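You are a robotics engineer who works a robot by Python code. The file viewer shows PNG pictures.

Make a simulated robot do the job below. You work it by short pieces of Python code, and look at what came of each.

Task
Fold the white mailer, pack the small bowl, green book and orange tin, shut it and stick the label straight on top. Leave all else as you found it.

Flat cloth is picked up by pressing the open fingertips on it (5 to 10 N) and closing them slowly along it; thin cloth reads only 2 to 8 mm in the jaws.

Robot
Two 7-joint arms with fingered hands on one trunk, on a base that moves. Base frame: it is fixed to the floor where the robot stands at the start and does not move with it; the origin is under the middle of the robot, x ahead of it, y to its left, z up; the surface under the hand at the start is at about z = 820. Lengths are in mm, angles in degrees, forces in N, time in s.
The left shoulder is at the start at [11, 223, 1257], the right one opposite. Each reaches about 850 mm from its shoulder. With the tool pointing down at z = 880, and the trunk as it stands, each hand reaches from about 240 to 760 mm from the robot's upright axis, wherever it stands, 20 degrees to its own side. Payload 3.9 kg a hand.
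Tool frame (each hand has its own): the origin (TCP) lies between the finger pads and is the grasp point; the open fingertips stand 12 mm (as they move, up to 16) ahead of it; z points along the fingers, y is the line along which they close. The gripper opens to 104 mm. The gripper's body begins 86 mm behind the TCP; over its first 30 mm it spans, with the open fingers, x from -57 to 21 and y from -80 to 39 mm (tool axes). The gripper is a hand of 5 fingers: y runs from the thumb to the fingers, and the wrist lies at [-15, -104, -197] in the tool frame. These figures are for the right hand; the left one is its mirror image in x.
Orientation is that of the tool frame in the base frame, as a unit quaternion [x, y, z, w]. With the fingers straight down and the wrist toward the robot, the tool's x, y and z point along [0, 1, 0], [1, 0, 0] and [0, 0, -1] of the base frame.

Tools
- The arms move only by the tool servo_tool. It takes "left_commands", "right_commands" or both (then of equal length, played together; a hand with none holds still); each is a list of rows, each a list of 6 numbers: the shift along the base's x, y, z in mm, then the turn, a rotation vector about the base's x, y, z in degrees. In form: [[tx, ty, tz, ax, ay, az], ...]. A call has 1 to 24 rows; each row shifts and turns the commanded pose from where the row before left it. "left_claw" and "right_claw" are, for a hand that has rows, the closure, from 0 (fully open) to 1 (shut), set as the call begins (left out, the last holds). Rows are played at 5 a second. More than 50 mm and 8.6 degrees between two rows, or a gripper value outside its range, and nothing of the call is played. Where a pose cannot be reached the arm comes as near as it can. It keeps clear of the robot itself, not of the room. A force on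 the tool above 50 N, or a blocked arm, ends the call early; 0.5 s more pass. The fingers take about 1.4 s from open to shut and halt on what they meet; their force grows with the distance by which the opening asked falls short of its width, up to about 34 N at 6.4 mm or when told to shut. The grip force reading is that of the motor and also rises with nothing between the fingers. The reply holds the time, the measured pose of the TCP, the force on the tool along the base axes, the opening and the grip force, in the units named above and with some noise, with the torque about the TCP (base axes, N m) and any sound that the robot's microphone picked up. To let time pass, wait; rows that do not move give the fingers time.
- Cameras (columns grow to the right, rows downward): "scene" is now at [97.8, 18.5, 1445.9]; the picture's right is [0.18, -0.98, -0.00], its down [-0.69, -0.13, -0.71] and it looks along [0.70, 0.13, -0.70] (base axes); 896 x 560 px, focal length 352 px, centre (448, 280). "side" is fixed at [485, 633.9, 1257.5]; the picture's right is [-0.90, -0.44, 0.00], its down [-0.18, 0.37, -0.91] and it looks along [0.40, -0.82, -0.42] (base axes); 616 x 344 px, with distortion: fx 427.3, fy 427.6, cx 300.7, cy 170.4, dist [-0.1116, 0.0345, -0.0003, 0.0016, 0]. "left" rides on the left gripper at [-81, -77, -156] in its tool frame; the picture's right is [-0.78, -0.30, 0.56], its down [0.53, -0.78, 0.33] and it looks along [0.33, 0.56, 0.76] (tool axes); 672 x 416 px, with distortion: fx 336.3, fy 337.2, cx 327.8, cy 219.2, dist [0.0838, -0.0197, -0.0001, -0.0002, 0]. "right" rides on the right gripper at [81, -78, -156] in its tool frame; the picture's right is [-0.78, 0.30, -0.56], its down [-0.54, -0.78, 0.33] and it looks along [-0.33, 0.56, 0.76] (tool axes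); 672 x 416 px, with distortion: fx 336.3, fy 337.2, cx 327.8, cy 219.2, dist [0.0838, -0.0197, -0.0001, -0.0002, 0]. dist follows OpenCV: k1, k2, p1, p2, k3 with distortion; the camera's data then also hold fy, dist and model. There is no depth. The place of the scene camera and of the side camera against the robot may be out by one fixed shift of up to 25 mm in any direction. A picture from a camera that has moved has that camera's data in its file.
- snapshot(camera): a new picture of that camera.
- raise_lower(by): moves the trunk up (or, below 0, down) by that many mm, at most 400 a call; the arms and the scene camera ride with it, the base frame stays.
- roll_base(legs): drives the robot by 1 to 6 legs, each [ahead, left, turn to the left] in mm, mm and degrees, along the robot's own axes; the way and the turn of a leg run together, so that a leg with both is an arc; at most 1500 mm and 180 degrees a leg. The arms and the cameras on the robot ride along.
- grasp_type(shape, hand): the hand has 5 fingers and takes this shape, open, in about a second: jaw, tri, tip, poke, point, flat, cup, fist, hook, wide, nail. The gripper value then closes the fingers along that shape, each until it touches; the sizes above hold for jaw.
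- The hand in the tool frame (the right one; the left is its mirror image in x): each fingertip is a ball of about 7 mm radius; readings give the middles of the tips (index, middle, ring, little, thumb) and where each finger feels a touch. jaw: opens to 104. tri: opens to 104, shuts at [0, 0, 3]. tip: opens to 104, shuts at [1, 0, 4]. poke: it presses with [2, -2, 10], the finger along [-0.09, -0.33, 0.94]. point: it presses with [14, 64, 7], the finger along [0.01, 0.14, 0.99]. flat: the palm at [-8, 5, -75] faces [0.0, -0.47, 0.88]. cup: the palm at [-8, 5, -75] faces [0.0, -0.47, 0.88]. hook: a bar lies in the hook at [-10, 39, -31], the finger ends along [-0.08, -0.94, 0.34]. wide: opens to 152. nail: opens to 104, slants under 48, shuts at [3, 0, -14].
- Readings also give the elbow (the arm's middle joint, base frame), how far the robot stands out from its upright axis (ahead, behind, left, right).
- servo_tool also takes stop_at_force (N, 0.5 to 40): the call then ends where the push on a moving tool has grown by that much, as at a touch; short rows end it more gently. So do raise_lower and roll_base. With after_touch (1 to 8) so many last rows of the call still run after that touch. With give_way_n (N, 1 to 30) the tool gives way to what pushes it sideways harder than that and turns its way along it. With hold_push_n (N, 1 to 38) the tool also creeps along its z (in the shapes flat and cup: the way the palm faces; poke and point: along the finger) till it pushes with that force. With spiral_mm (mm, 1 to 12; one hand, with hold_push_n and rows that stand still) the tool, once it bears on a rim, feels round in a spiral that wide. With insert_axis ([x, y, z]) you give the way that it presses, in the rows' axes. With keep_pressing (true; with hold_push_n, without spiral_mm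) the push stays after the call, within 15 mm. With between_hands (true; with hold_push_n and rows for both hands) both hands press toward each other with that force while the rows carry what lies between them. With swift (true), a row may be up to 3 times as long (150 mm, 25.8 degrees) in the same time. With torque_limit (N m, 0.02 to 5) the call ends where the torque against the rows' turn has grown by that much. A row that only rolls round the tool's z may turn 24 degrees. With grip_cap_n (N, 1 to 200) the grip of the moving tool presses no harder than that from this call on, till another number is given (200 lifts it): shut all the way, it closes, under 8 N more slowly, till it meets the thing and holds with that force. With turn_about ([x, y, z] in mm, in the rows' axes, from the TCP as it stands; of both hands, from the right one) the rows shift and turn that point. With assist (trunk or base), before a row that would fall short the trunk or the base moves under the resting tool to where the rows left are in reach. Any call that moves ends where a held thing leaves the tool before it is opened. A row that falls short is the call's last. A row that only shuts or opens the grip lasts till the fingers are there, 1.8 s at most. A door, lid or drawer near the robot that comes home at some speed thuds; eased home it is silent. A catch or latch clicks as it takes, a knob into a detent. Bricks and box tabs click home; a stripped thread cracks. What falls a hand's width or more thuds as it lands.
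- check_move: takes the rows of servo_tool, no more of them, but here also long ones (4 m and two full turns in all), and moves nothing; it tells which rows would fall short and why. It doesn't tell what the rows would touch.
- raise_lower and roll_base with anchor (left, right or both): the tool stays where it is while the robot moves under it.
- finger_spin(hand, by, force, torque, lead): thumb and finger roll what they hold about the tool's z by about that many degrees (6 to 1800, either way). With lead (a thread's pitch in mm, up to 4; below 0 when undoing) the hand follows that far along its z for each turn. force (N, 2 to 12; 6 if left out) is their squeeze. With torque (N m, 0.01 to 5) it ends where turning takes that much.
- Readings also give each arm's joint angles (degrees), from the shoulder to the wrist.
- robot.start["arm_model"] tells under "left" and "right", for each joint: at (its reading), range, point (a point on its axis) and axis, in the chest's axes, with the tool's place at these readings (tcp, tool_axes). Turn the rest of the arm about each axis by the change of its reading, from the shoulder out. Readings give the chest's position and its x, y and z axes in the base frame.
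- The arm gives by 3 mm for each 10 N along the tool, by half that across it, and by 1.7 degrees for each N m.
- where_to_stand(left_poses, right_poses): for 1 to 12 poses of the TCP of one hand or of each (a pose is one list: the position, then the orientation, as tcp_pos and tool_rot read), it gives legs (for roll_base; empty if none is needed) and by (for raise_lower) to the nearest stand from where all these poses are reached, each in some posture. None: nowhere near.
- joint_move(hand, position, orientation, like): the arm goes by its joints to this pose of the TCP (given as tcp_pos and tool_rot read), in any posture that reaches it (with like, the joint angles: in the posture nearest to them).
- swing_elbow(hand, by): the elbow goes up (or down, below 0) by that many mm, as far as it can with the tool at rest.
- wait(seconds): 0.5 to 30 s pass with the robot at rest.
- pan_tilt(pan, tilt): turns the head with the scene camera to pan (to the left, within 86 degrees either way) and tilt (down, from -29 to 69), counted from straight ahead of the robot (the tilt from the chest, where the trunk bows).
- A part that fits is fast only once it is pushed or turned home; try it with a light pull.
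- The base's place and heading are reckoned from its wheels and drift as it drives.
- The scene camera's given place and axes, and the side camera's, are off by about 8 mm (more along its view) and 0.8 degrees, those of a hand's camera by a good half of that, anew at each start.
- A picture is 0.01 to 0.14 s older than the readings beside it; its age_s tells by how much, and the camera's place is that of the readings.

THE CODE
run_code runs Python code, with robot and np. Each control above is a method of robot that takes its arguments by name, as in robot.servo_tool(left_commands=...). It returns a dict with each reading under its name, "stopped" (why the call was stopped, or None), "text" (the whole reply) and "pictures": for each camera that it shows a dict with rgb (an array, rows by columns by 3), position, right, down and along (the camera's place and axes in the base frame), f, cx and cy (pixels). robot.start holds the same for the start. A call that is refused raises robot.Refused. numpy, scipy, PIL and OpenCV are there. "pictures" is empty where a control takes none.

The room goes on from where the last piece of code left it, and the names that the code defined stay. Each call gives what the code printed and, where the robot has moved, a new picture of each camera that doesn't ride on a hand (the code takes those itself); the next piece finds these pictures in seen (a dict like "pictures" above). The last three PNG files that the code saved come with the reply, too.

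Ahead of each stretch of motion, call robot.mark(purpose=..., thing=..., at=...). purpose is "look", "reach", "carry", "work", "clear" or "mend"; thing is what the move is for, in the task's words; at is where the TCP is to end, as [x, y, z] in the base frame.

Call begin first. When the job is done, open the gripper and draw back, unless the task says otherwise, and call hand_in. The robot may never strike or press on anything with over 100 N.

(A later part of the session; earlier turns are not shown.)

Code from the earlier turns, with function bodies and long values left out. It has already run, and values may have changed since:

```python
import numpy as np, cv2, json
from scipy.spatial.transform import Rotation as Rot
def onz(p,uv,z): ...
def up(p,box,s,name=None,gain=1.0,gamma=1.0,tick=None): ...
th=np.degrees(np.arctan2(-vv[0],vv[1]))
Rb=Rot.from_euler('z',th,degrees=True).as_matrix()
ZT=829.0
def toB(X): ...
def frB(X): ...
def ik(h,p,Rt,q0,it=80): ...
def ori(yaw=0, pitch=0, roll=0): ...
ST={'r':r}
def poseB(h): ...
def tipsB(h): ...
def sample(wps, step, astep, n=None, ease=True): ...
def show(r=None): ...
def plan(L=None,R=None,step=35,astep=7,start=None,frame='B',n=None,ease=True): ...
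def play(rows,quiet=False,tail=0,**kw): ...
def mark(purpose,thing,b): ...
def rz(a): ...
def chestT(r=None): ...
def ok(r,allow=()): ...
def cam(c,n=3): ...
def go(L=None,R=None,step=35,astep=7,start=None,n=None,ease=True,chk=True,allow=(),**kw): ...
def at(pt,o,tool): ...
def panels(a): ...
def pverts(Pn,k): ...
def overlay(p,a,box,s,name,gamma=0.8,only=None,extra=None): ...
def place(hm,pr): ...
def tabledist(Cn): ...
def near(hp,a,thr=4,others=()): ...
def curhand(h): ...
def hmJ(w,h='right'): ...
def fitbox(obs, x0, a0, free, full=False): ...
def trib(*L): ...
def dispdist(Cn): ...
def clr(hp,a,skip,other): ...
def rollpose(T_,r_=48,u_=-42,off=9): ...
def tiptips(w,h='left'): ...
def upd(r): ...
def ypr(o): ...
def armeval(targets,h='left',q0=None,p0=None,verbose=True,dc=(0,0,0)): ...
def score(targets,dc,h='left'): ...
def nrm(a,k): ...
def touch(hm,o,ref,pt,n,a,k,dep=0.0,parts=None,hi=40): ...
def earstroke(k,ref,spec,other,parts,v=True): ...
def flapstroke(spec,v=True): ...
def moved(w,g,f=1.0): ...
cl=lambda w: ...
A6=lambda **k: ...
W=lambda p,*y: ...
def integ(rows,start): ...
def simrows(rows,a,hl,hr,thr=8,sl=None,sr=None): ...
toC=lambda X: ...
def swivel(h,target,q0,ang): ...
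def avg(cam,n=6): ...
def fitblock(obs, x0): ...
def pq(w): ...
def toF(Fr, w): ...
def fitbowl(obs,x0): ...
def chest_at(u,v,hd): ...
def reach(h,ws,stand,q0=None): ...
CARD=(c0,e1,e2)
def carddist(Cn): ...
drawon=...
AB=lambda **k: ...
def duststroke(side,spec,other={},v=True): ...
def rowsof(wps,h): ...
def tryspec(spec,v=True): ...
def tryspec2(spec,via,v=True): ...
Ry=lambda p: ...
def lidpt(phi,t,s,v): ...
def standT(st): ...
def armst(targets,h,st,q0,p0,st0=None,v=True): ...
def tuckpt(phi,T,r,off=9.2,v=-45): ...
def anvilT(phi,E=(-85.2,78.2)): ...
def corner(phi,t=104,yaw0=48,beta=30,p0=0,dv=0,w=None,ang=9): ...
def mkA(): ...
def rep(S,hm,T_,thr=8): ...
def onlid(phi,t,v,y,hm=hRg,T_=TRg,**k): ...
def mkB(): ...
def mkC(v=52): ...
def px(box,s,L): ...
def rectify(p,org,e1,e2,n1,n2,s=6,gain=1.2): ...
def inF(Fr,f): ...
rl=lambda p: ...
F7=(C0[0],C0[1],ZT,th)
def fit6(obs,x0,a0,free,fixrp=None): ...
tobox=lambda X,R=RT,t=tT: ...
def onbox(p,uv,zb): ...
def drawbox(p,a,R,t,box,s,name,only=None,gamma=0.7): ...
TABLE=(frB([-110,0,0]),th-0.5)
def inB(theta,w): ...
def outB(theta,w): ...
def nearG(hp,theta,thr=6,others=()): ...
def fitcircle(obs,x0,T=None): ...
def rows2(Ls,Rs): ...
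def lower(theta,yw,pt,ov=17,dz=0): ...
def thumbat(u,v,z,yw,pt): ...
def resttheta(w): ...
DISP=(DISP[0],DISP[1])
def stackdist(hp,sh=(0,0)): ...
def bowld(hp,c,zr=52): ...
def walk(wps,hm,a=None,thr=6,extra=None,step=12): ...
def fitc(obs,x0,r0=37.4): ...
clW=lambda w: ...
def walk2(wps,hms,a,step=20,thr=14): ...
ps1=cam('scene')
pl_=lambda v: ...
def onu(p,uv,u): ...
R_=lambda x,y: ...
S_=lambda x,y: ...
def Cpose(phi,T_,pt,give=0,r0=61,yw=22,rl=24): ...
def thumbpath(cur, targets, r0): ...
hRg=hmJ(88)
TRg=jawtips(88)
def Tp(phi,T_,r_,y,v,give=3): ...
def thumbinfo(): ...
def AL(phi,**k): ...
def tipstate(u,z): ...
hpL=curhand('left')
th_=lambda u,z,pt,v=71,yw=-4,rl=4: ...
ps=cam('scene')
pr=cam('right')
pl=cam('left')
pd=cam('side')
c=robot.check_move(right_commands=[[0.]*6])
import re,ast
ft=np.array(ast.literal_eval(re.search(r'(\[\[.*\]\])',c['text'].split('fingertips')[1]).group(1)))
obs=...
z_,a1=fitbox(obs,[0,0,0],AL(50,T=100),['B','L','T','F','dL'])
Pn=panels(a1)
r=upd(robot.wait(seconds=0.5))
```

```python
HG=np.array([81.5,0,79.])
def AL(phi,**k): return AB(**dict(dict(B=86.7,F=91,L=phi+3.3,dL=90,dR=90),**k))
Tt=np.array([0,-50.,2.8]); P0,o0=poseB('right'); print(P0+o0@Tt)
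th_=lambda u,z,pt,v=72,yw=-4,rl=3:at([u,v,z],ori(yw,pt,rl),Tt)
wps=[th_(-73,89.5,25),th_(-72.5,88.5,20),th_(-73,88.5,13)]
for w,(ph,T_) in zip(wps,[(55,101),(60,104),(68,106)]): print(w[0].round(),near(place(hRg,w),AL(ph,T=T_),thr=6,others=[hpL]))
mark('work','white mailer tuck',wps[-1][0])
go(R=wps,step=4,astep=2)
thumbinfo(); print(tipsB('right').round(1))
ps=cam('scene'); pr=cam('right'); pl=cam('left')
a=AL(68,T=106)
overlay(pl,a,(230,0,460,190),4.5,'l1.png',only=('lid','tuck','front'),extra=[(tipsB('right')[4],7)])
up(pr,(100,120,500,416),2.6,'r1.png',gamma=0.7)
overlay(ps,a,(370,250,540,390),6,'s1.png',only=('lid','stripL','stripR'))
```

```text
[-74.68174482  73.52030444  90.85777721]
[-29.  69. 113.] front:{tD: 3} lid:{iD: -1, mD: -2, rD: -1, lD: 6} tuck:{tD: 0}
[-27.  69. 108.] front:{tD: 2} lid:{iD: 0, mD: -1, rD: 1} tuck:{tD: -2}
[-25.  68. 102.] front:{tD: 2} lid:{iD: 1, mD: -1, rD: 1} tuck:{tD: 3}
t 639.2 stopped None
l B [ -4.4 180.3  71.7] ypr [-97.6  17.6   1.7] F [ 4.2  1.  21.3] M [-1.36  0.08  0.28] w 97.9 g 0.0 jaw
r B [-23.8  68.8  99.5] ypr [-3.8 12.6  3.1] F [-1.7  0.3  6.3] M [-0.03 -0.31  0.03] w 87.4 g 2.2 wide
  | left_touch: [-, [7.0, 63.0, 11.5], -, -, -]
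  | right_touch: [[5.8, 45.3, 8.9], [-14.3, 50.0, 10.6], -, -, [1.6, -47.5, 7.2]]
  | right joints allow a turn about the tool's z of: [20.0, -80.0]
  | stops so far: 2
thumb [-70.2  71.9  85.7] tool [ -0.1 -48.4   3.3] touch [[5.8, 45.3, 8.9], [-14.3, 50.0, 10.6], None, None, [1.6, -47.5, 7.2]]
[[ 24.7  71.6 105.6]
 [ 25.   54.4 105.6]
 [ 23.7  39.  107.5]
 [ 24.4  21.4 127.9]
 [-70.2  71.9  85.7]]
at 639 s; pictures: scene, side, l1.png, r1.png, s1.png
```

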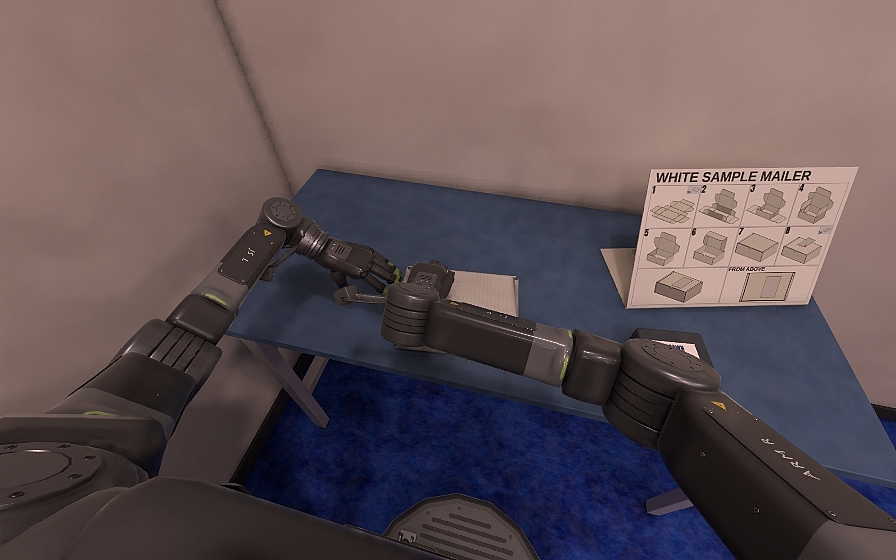

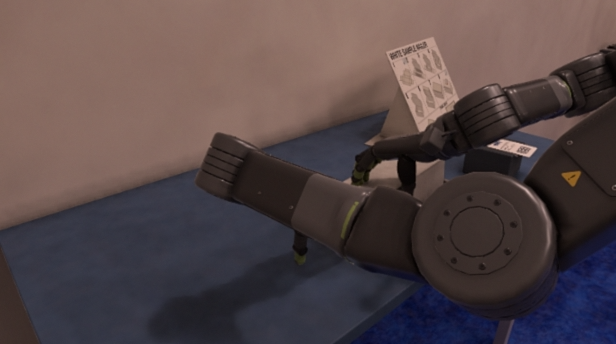

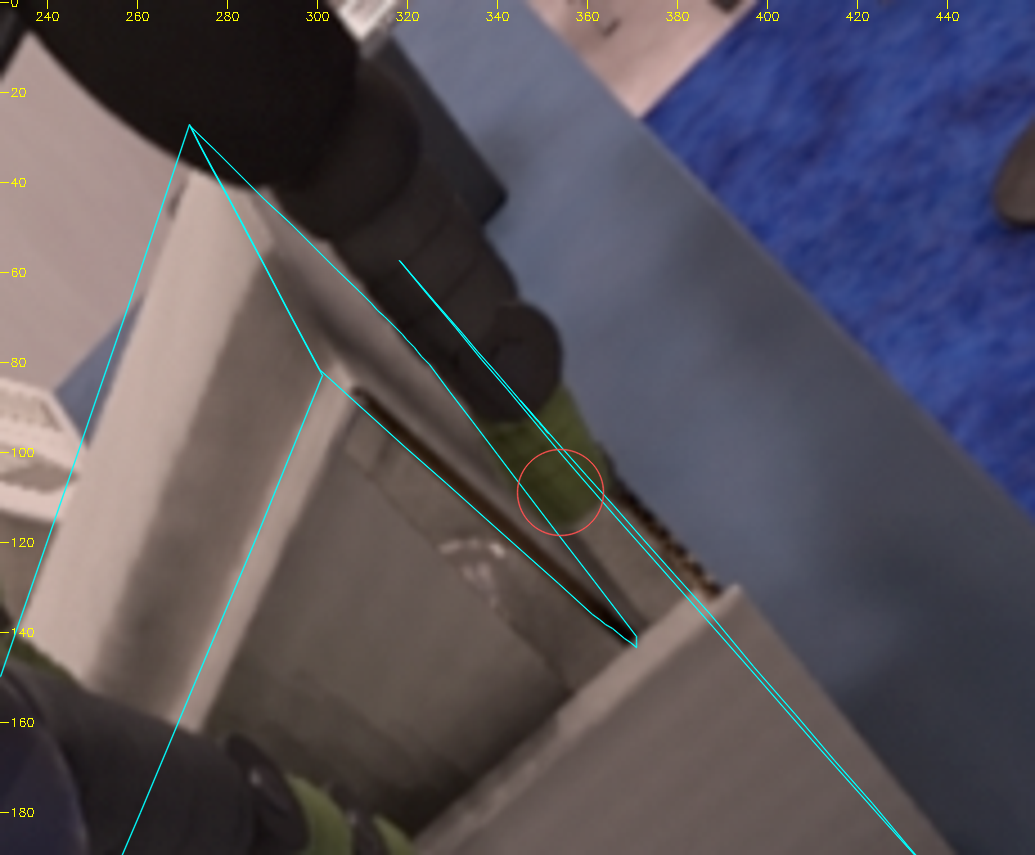

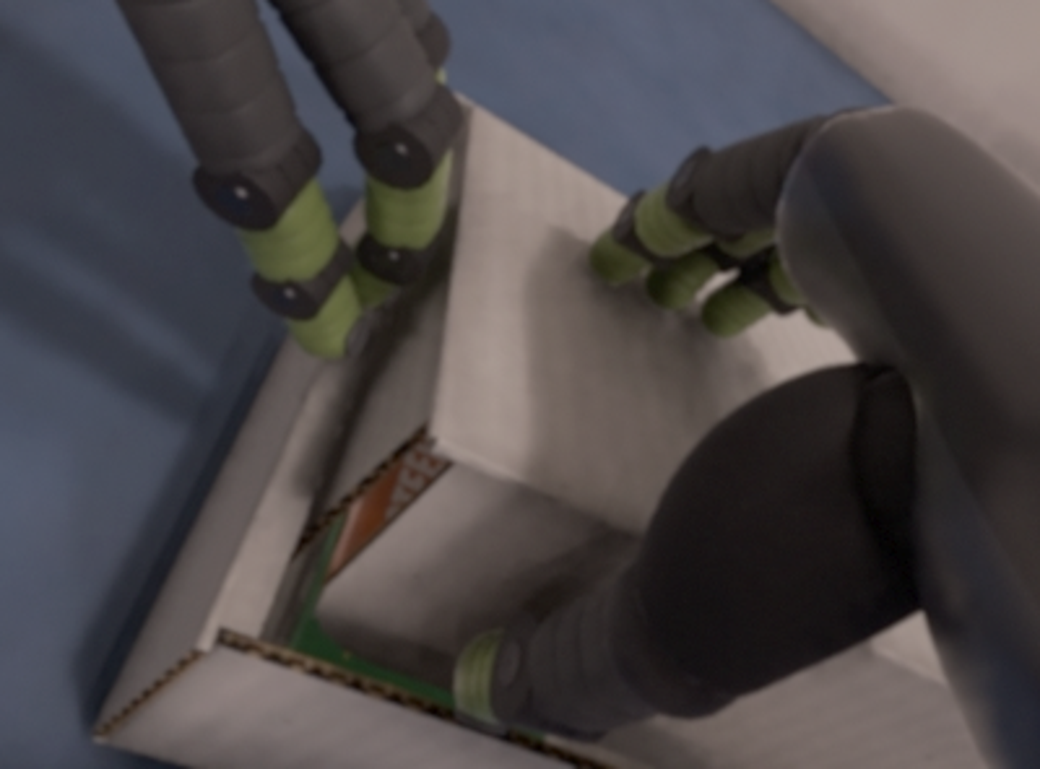

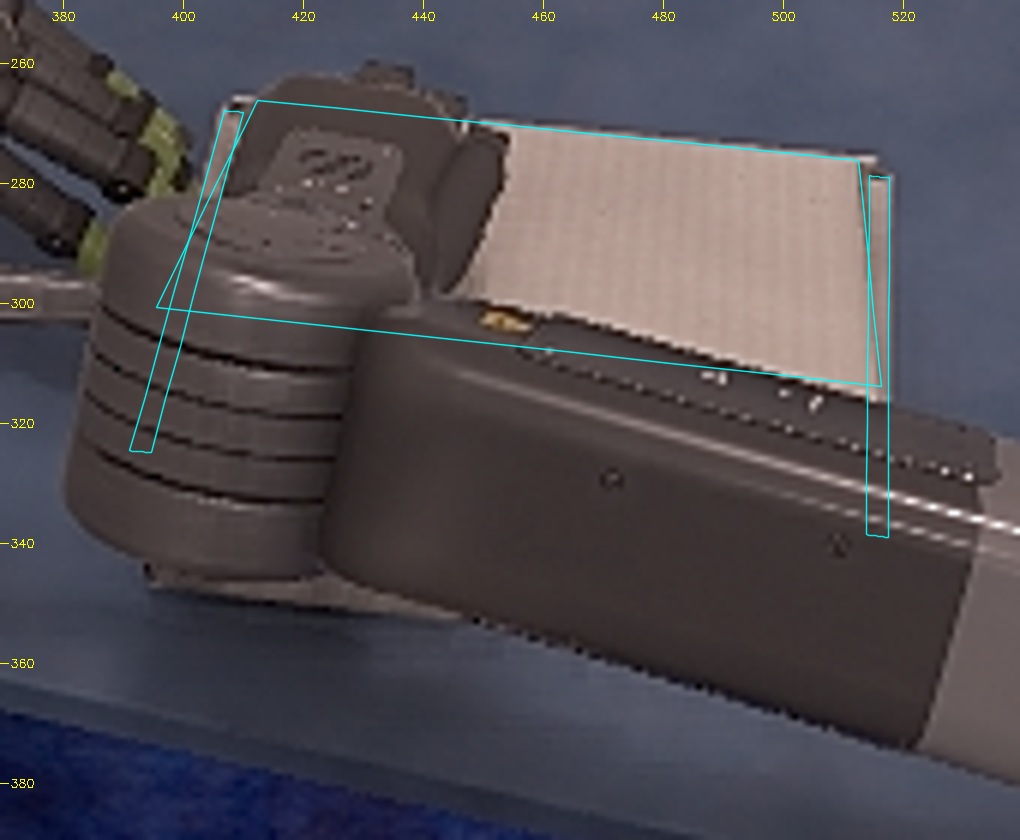

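```python
Tm=np.array([-11,51.,4]); fg=lambda u,z,pt,v=54,yw=-3,rl=2:at([u,v,z],ori(yw,pt,rl),Tm)
wps=[fg(15,106,9.5),fg(2,103,8),fg(-15,97,7),fg(-32,91,7),fg(-42,88,7)]
for w,(ph,T_) in zip(wps,[(74,98),(79,95),(84,92),(88,91),(90,90)]): print(w[0].round(),(TRg@w[1].T+w[0])[4].round(),near(place(hRg,w),AL(ph,T=T_),thr=6,others=[hpL]))
mark('work','white mailer lid',wps[-1][0])
go(R=wps,step=7,astep=2)
thumbinfo(); print(tipsB('right').round(1))
ps=cam('scene'); pr=cam('right'); pl=cam('left')
a=AL(90,T=90)
overlay(pl,a,(230,0,460,190),4.5,'l1.png',only=('lid',))
up(pr,(100,120,500,416),2.6,'r1.png',gamma=0.7)
overlay(ps,a,(370,250,540,390),6,'s1.png',only=('lid','stripL','stripR'))
```

```text
[-35.  68. 102.] [-86.  70.  91.] lid:{iD: 1, mD: 0, rD: 3}
[-48.  68. 100.] [-99.  70.  91.] lid:{iD: 2, mD: 1, rD: 4}
[-66.  68.  95.] [-116.   70.   87.] lid:{iD: 1, mD: 0, rD: 3}
[-83.  68.  89.] [-133.   70.   81.] lid:{iD: 2, mD: 0, rD: 4}
[-93.  68.  86.] [-143.   70.   78.] lid:{iD: 2, mD: 1, rD: 5}
t 642.0 stopped None
l B [ -4.3 179.9  71.7] ypr [-97.8  17.9   1.8] F [ 2.3  1.5 23.1] M [-1.4   0.    0.19] w 97.9 g 0.0 jaw
r B [-91.8  65.9  84.3] ypr [-3.2  6.4  1.8] F [ 1.1 -0.3  1.5] M [-0.05 -0.1  -0.03] w 88.7 g 0.0 wide
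  | left_touch: [-, [6.7, 62.4, 10.9], -, -, -]
  | right_touch: [-, [-15.9, 52.1, 11.5], -, -, -]
  | right joints allow a turn about the tool's z of: [20.0, -160.0]
  | stops so far: 2
thumb [-142.4   68.3   75.6] tool [ -0.5 -51.3   2.9] touch [None, [-15.9, 52.1, 11.5], None, None, None]
[[ -40.4   69.1   85.5]
 [ -42.3   53.6   85.8]
 [ -41.2   36.1   88.7]
 [ -44.1   19.9  104.5]
 [-142.4   68.3   75.6]]
at 642 s; pictures: scene, side, l1.png, r1.png, s1.png
```

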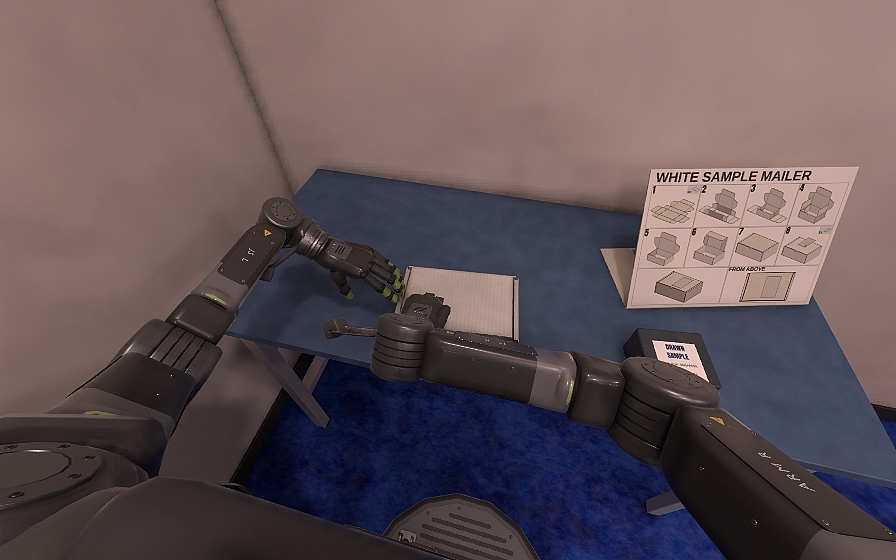

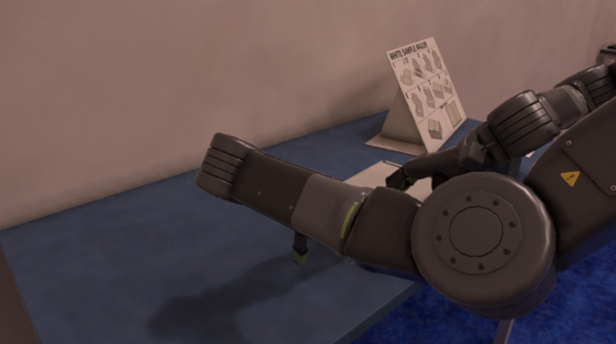

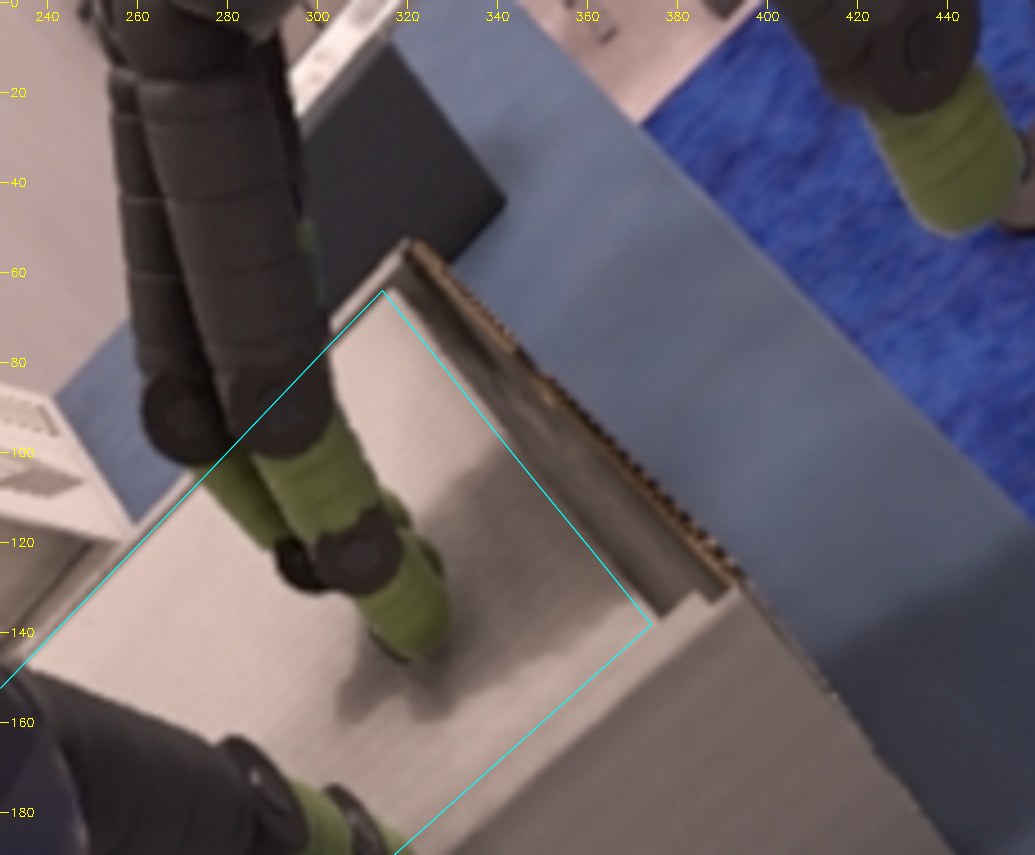

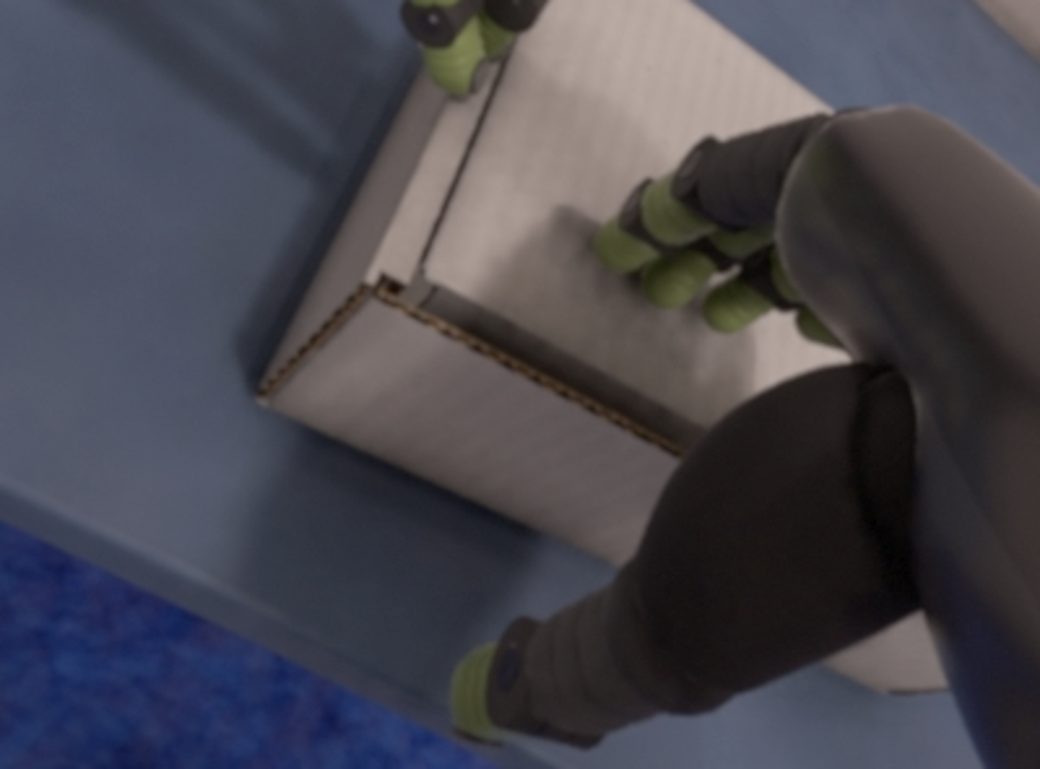

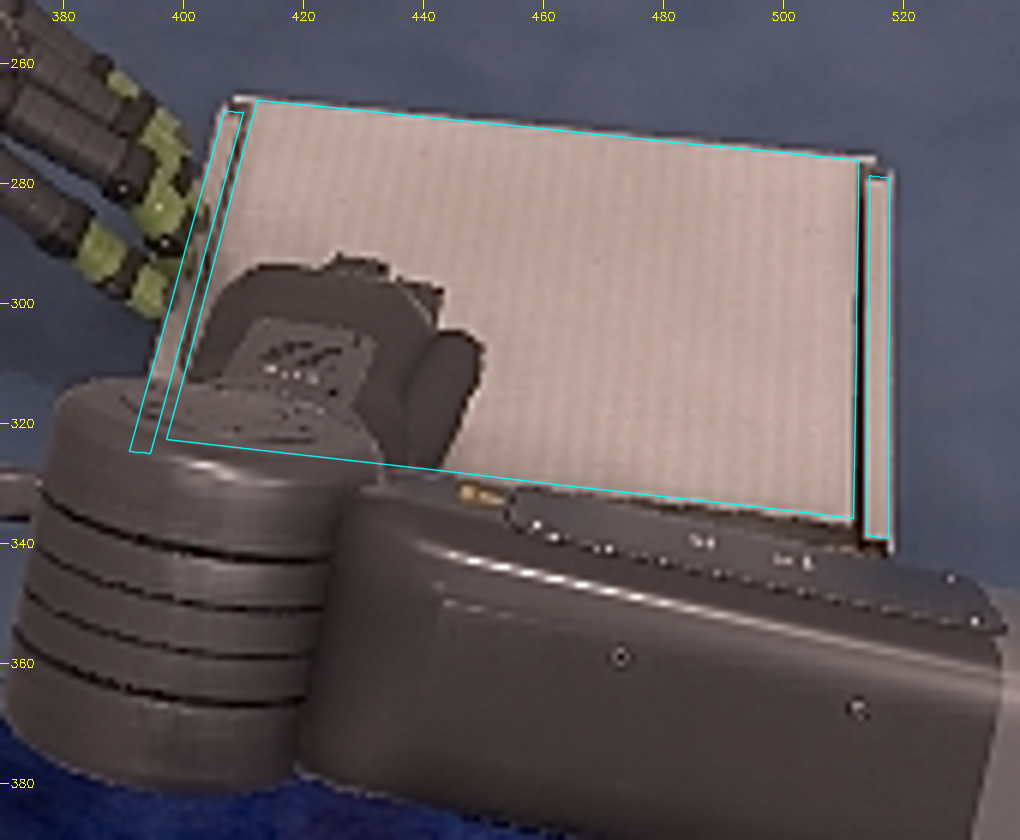

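```python
x,y,hd=ST['r']['robot x, y, heading']; stc=np.r_[toB([x,y,0])[:2],hd-th]; print('stand',stc,ST['r']['right_joint angles'])
LB=np.array([toF(F7,(p+(71,),np.eye(3)))[0] for p in [(20,-373),(28,-451),(-87,-462),(-96,-386)]]); print(LB.round(1))
print('table edge',toB(TABLE[0]).round(),TABLE[1]-th,'disp',toB(DISP[0]).round(),DISP[1]-th)
up(ps1,(600,310,750,420),7,'s1.png',gamma=0.8,tick=10)
e=(LB[2]+LB[3])/2; d=(LB[0]+LB[1])/2-e; d/=np.linalg.norm(d); yl=np.degrees(np.arctan2(d[1],d[0])); print('label yaw',yl,e)
for beta in (0,20):
  for pt in (60,75,90):
    og=rz(yl)@Rot.from_rotvec([0,90-pt,0],degrees=True).as_matrix()@ori(beta,90,0); G=at(e+d*14,og,[-2,0,3])
    op=Rot.from_rotvec([0,30,0],degrees=True).as_matrix()@ori(beta,90,0); Pp=at([-38,-19,99],op,[-2,0,3])
    wps=[(np.array([-100,20,125.]),ori(0,15,0)),(np.array([-170,-200,120.]),ori(0,45,0)),(G[0]-d*60,og),G,(G[0]+[-30,0,50],og),(Pp[0]+[0,0,50],op),Pp]
    c=robot.check_move(**plan(R=wps,n=24,ease=False))['text'].split('\n')
    print(beta,pt,[s[:230] for s in c if 'fingertips' not in s])
```

```text
stand [-494.45543785  -59.32078228   -7.26487346] [51.3, -7.6, -88.4, 87.4, 7.9, -91.0, 87.4]
[[ -37.6 -369.9   71. ]
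 [ -36.6 -448.3   71. ]
 [-152.1 -449.    71. ]
 [-154.3 -372.5   71. ]]
table edge [-133.    9.    0.] -5.620547342331715 disp [-121. -353.    0.] 0.8794526576682848
label yaw 0.8109795825880387 [-153.17054565 -410.78117776   71.        ]
0 60 ['every row is in reach']
0 75 ['every row is in reach']
0 90 ['every row is in reach']
20 60 ['every row is in reach']
20 75 ['every row is in reach']
20 90 ['right hand would fall short: row 13 (row 13: joint 6, 7 at its end (1 is at the shoulder); short by 34.0 mm and 0.0 degrees; another posture of the arm reaches the last pose; with assist the robot looks for a place from which the ']
at 642 s; pictures: scene, side, s1.png
```

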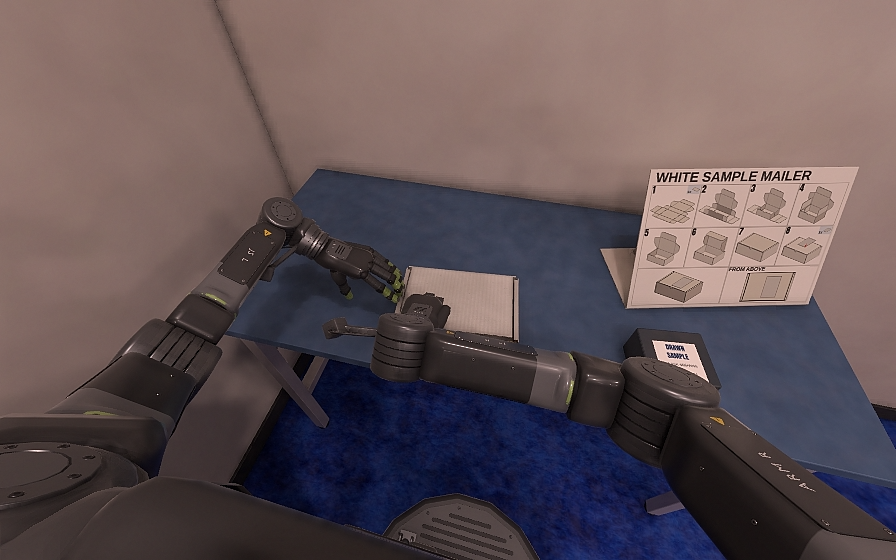

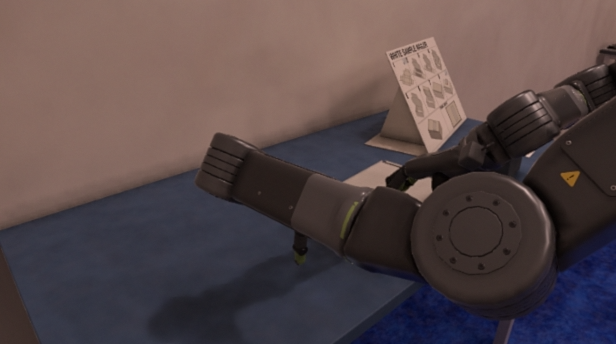

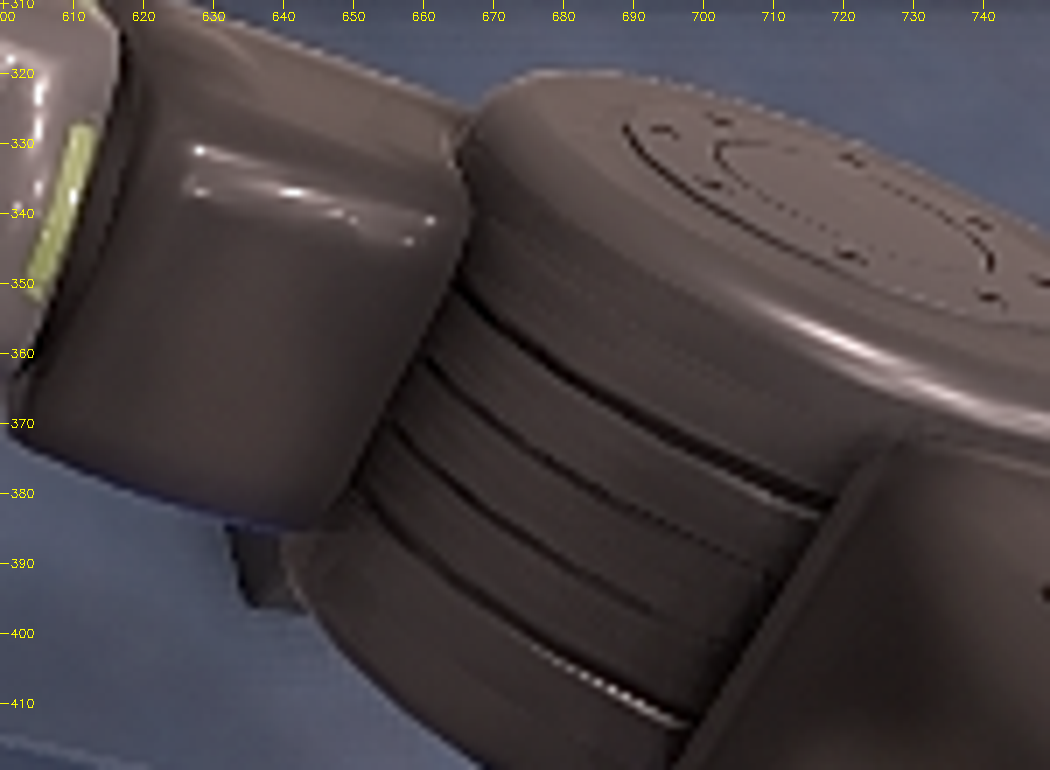

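```python
print('stanchion',toB(onz(pl,[(483,18)],0)).round())
og=ori(yl,80,0); G=at(e+d*12,og,[-2,0,3.5]); hm30=hmJ(30)
P0,o0=poseB('right')
wpsD=[(P0+[-3,-5,28],o0),(np.array([-135,-40,130.]),ori(0,20,0)),(np.array([-190,-220,125.]),ori(0,48,0)),(np.array([-215,-370,92.]),ori(yl,74,0)),(G[0]-d*60+[0,0,4],og),G]
def armwalk(wps,h,hm,q0=None,step=45):
    q=np.array(q0 if q0 is not None else ST['r'][h+'_joint angles'],float); c,A=chestT()
    for w in sample(wps,step,10,ease=False)[1:]:
        q,e_,pts=ik(h,A.T@(frB(w[0])-c),A.T@Rb@w[1],q,it=20); Wb=toB(pts@A.T+c); seg=np.linspace(Wb[3],Wb[5],10); hp=place(hm,w)
        print(w[0].round(),np.round(ypr(w[1])),'q',q.round(),'el',Wb[3].round(),'J6',Wb[5].round(),'arm: table %.0f disp %.0f'%(tabledist(seg).min()-70,dispdist(seg).min()-70),'hand: disp %.0f'%(dispdist(hp[0])-hp[1]).min(),near(hp,AL(90,T=88),thr=10,others=[curhand('left' if h=='right' else 'right')]))
    return q
armwalk([(P0,o0)]+wpsD,'right',hm30)
```

```text
stanchion [[ -885. -1668.  -820.]]
[-100.   49.  114.] [-3.  8.  2.] q [ 52.  -5. -86.  95.   7. -96.  86.] el [-254. -266.  261.] J6 [-232.   35.  295.] arm: table 207 disp 160 hand: disp 354 
[-115.   10.  121.] [-2. 13.  1.] q [ 49.   2. -87. 106.  -1. -99.  84.] el [-268. -304.  244.] J6 [-262.   -4.  289.] arm: table 195 disp 142 hand: disp 319 
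[-130.  -28.  128.] [-0. 18.  0.] q [ 42.   9. -86. 116. -12. -99.  79.] el [-300. -339.  219.] J6 [-292.  -43.  282.] arm: table 185 disp 139 hand: disp 284 
[-143.  -68.  129.] [ 0. 24.  0.] q [ 31.  16. -81. 123. -26. -95.  72.] el [-356. -373.  188.] J6 [-320.  -83.  266.] arm: table 193 disp 166 hand: disp 247 
[-156. -108.  128.] [ 0. 31.  0.] q [ 20.  24. -76. 128. -38. -85.  69.] el [-420. -408.  172.] J6 [-346. -123.  245.] arm: table 230 disp 209 hand: disp 210 
[-168. -148.  127.] [ 0. 37.  0.] q [ 10.  32. -71. 130. -49. -75.  72.] el [-476. -443.  178.] J6 [-370. -163.  223.] arm: table 242 disp 235 hand: disp 173 
[-180. -188.  126.] [ 0. 43.  0.] q [  3.  40. -67. 131. -60. -67.  82.] el [-519. -478.  198.] J6 [-391. -203.  199.] arm: table 239 disp 240 hand: disp 139 
[-191. -228.  123.] [ 0. 49.  0.] q [ -4.  48. -64. 129. -73. -63.  95.] el [-549. -507.  225.] J6 [-409. -243.  172.] arm: table 234 disp 230 hand: disp 110 
[-198. -268.  114.] [ 0. 56.  0.] q [ -7.  53. -62. 123. -87. -63. 112.] el [-563. -527.  249.] J6 [-420. -284.  137.] arm: table 221 disp 218 hand: disp 82 
[-205. -309.  105.] [ 0. 63.  0.] q [ -8.  57. -62. 115. -98. -69. 127.] el [-564. -540.  266.] J6 [-428. -326.  100.] arm: table 209 disp 213 hand: disp 63 
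[-212. -349.   97.] [ 1. 70.  0.] q [  -6.   58.  -65.  106. -106.  -77.  140.] el [-559. -546.  273.] J6 [-432. -367.   64.] arm: table 199 disp 215 hand: disp 59 
[-210. -388.   84.] [ 1. 77. -0.] q [  -3.   58.  -67.   94. -110.  -85.  150.] el [-549. -544.  268.] J6 [-426. -406.   28.] arm: table 182 disp 209 hand: disp 54 
[-186. -409.   74.] [ 1. 80. -0.] q [   3.   55.  -69.   85. -110.  -88.  156.] el [-530. -537.  256.] J6 [-399. -427.    6.] arm: table 152 disp 182 hand: disp 30 
[-145. -409.   72.] [ 1. 80. -0.] q [   9.   52.  -72.   81. -108.  -85.  157.] el [-504. -529.  247.] J6 [-357. -427.    3.] arm: table 110 disp 141 hand: disp -8
at 642 s; pictures: none, as the robot has not moved
```

```python
mark('clear','white mailer lid',wpsD[1][0])
rows=plan(R=wpsD[:3],step=32,astep=7); assert 'every row' in robot.check_move(**rows)['text']
n=len(rows['right_commands']); print(n)
ok(play({'right_commands':rows['right_commands'][:3]},quiet=True))
mark('reach','label',G[0])
ok(play({'right_commands':rows['right_commands'][3:]},right_claw=clW(30)))
ps=cam('scene'); pr=cam('right'); pl=cam('left'); pd=cam('side')
up(ps,(370,240,760,430),2.7,'s1.png',gamma=0.8,tick=20)
up(pr,(0,0,672,416),1.6,'r1.png',gamma=0.8)
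overlay(pl,AL(90,T=90),(200,0,460,220),4,'l1.png',only=('lid',))
```

```text
12
t 646.2 stopped None
l B [ -3.8 179.7  72.3] ypr [-97.6  17.8   1.7] F [ 3.5  2.2 22.5] M [-1.4   0.07  0.24] w 97.9 g 0.1 jaw
r B [-190.7 -219.1  125. ] ypr [ 0.2 47.8  0. ] F [ 0.1 -0.6 -0.3] M [ 0.03 -0.01 -0.01] w 28.0 g 0.1 wide
  | left_touch: [-, [7.0, 61.9, 11.6], -, -, -]
  | right joints allow a turn about the tool's z of: [120.0, -280.0]
  | stops so far: 2
at 646 s; pictures: scene, side, s1.png, r1.png, l1.png
```

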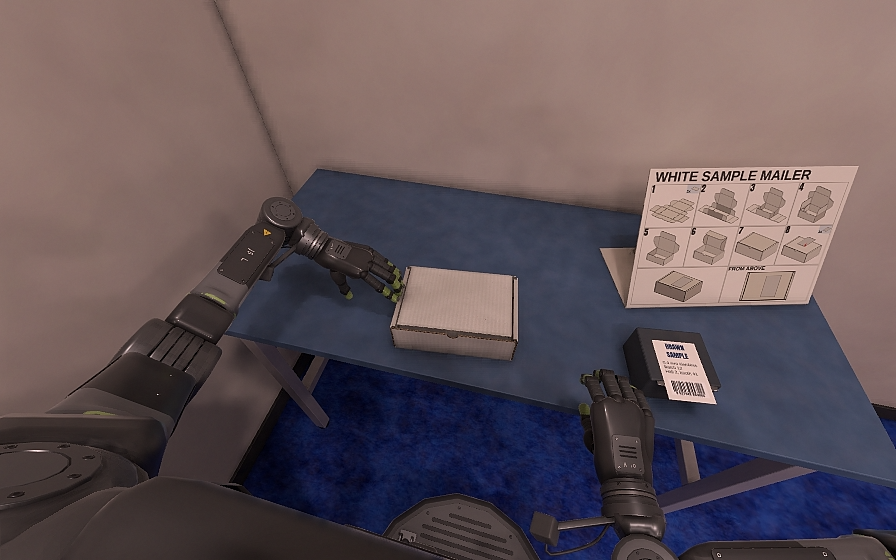

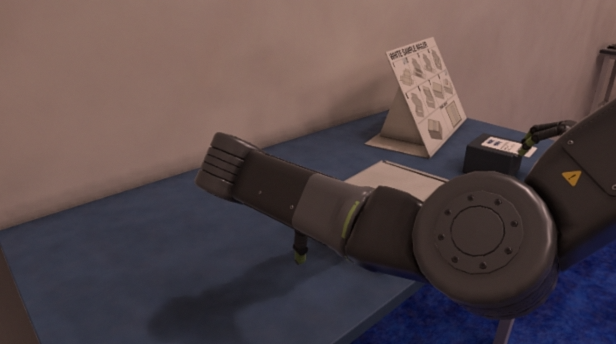

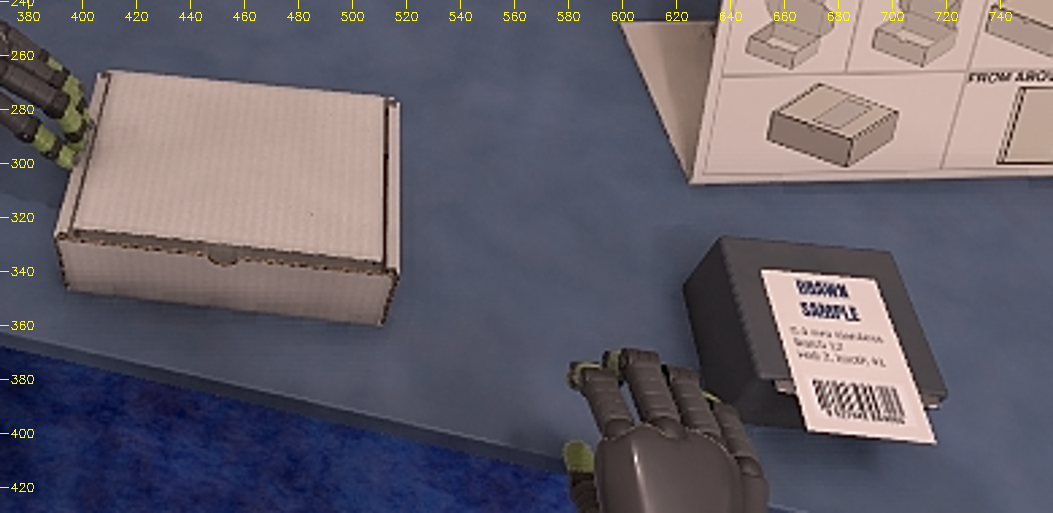

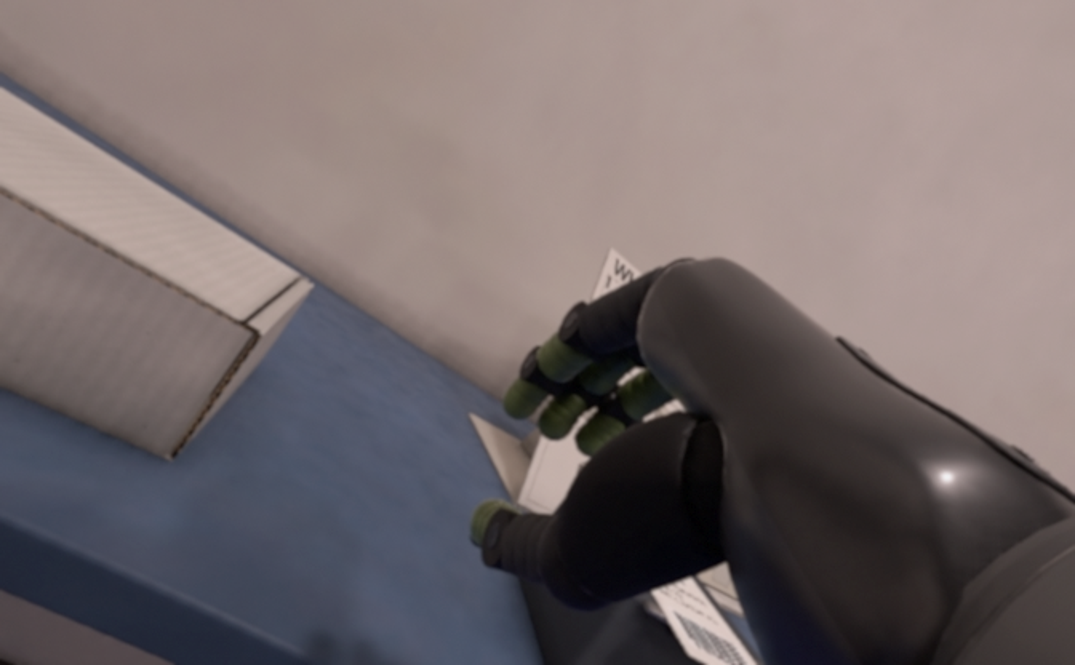

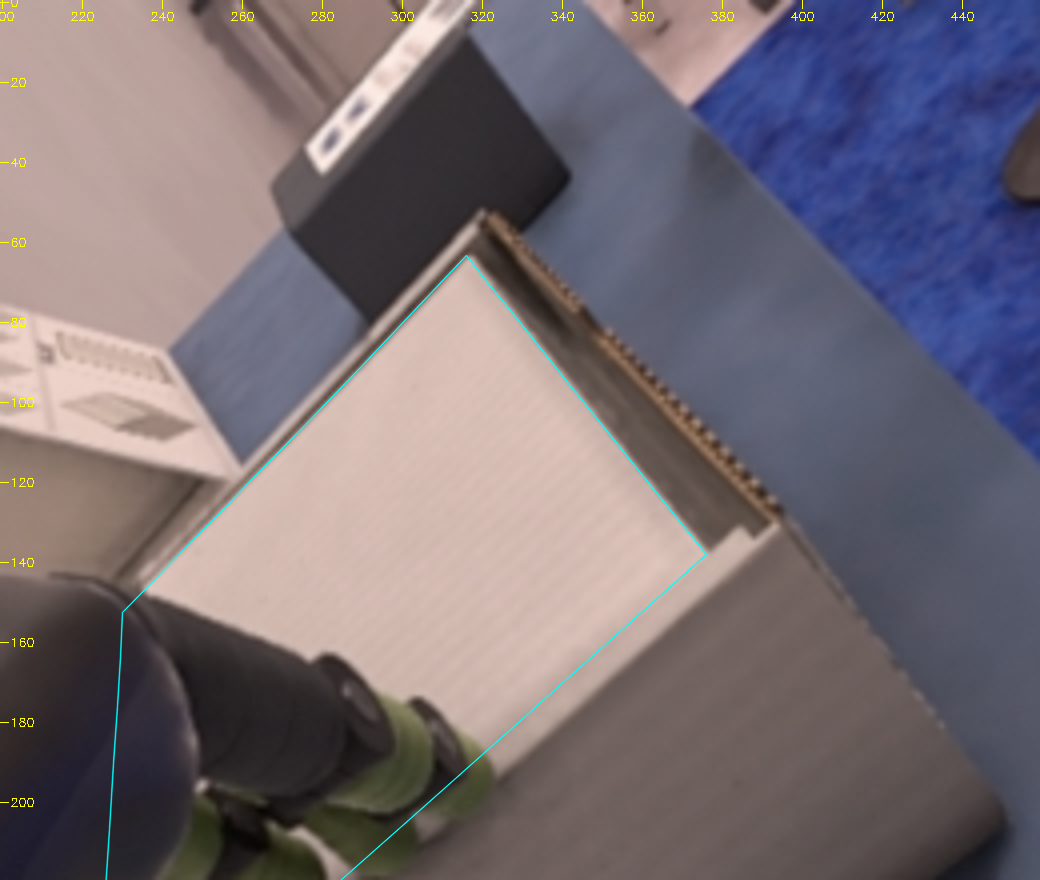

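```python
ps=cam('scene',6)
up(ps,(615,320,735,415),9,'s1.png',gamma=0.6,tick=10)
up(ps,(630,235,830,310),5.4,'l1.png',gamma=0.9,tick=10)
up(pd,(455,120,555,180),10,'r1.png',gamma=0.7,tick=10)
print(CARD)
```

```text
(array([ 647.75819861, -428.98470241,  820.2       ]), array([ -38.7724824 , -430.55974569,    0.        ]), array([131.6692788,   1.0959111, 285.       ]))
at 646 s; pictures: s1.png, l1.png, r1.png
```

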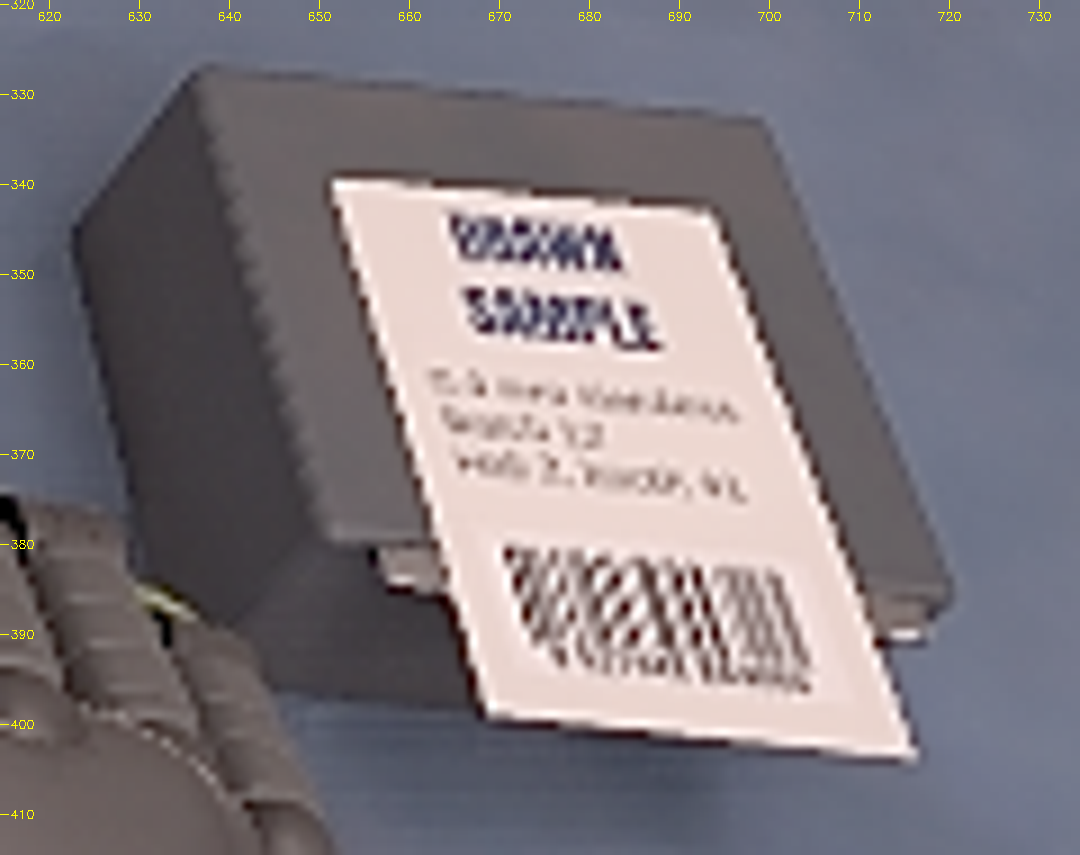

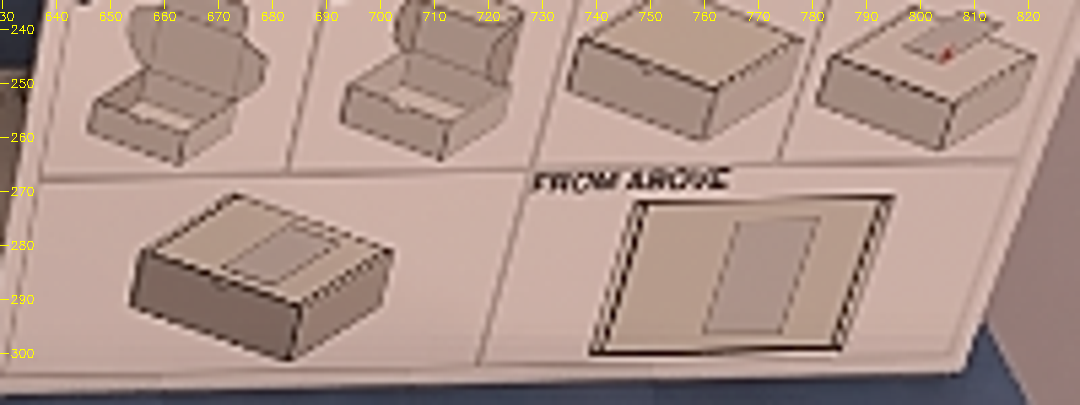

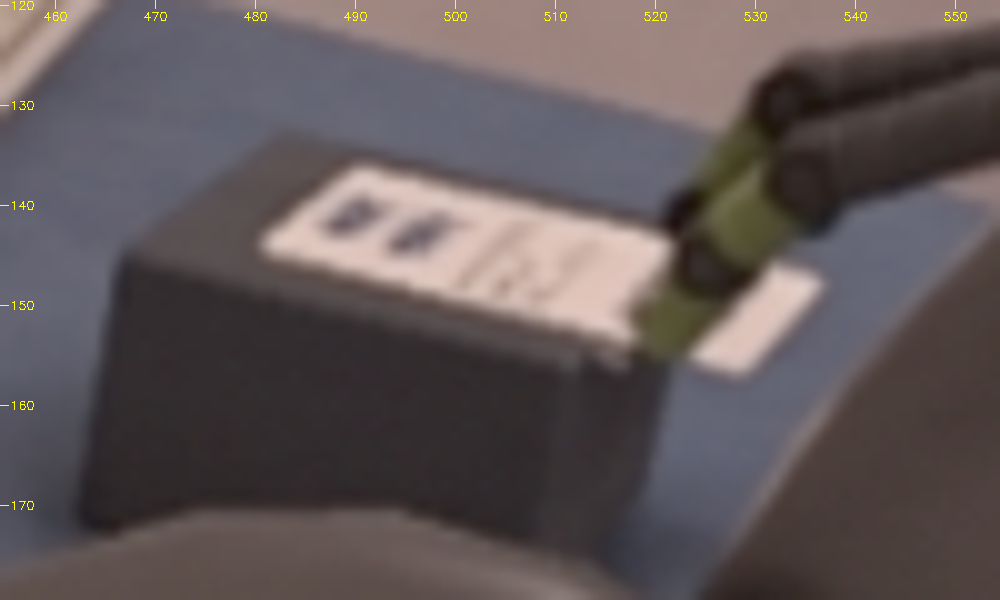

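```python
S_=lambda x,y:(ps,px((615,320,735,415),9,[(x,y)])[0]); D_=lambda x,y:(pd,px((455,120,555,180),10,[(x,y)])[0]); L_=lambda x,y:(pl,px((200,0,460,220),4,[(x,y)])[0])
sc=[(331,181),(714,211),(917,760),(484,714),(390,590),(922,640)]; sd=[(260,243),(355,164),(824,285),(743,378),(627,365)]
for a_,b_ in zip(sc,sd): print(trib(S_(*a_),D_(*b_)))
print('with left',trib(S_(*sc[0]),L_(322,175)),trib(S_(*sc[1]),L_(304,150)),'body bottom',trib(S_(245,692),L_(571,177)),'top back',trib(S_(200,66),L_(289,233)))
for z in (70,73): print(z,toB(onz(ps,px((615,320,735,415),9,sc),ZT+z)).round(1)[:,:2].tolist())
H=cv2.getPerspectiveTransform(np.float32([(634,201),(894,197),(841,351),(589,355)]),np.float32([(79,121),(79,-121),(-79,-121),(-79,121)]))
q=cv2.perspectiveTransform(np.float32([[(739,221),(821,216),(781,331),(703,334)]]),H)[0]; print(q.round(1),q.mean(0))
```

```text
[ -42.6 -370.9   77.4]
[ -39.9 -448.2   76.6]
[-154.4 -450.7   73.3]
[-155.1 -374.    72.9]
[-132.1 -362.6   73.2]
with left [ -42.1 -371.1   77.1] [ -39.8 -447.6   77.7] body bottom [-123.  -366.8    1.5] top back [ -15.9 -350.8   75.4]
70 [[-37.3, -375.3], [-34.2, -453.3], [-151.5, -453.4], [-152.9, -375.8], [-129.9, -364.5], [-126.9, -462.7]]
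73 [[-39.3, -373.5], [-36.2, -451.2], [-152.9, -451.2], [-154.4, -374.1], [-131.4, -362.8], [-128.5, -460.5]]
[[ 57.3  17. ]
 [ 61.1 -58.5]
 [-56.8 -56.7]
 [-58.7  17.4]] [  0.73006344 -20.213343  ]
at 646 s; pictures: none, as the robot has not moved
```

```python
yl=1.2; d=rz(yl)[:,0]; e=np.array([-154.3,-412.5,73.5])
og=ori(yl,80,0); G=at(e+d*11,og,[-2,0,3.5]); print(G[0])
mark('reach','label',G[0])
go(R=[(np.array([-213,-360,95.]),ori(yl,72,0)),(G[0]-d*55+[0,3,3],og),(G[0]-d*35,og)],step=30,astep=7)
print(tipsB('right').round(1))
ps=cam('scene'); pr=cam('right'); pd=cam('side')
LB=np.array([[-41,-372,75.5],[-38.5,-449,75.5],[-154,-451,73],[-154.6,-374,73]])
drawon(pr,[LB],(220,170,520,416),3.4,'r1.png')
drawon(ps,[LB],(615,320,775,460),6,'s1.png')
drawon(pd,[LB],(455,110,595,190),7,'l1.png')
```

```text
[-146.79036851 -410.34225692   74.10776862]
t 648.6 stopped None
l B [ -4.3 179.7  72.3] ypr [-97.7  17.7   1.8] F [ 3.4  2.5 22.6] M [-1.44  0.05  0.22] w 97.8 g 0.1 jaw
r B [-182.1 -414.2   73.4] ypr [-1.7 79.8  2.8] F [-0.4  0.8 -0.1] M [ 0.02 -0.    0.02] w 28.0 g 0.0 wide
  | left_touch: [-, [7.6, 62.1, 11.0], -, -, -]
  | right joints allow a turn about the tool's z of: [30.0, -130.0]
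  | stops so far: 2
[[-174.6 -408.3   94.1]
 [-174.1 -425.1   93.8]
 [-176.5 -441.6   95.1]
 [-188.  -457.4   98.5]
 [-183.6 -414.    50.8]]
at 651 s; pictures: scene, side, r1.png, s1.png, l1.png
```

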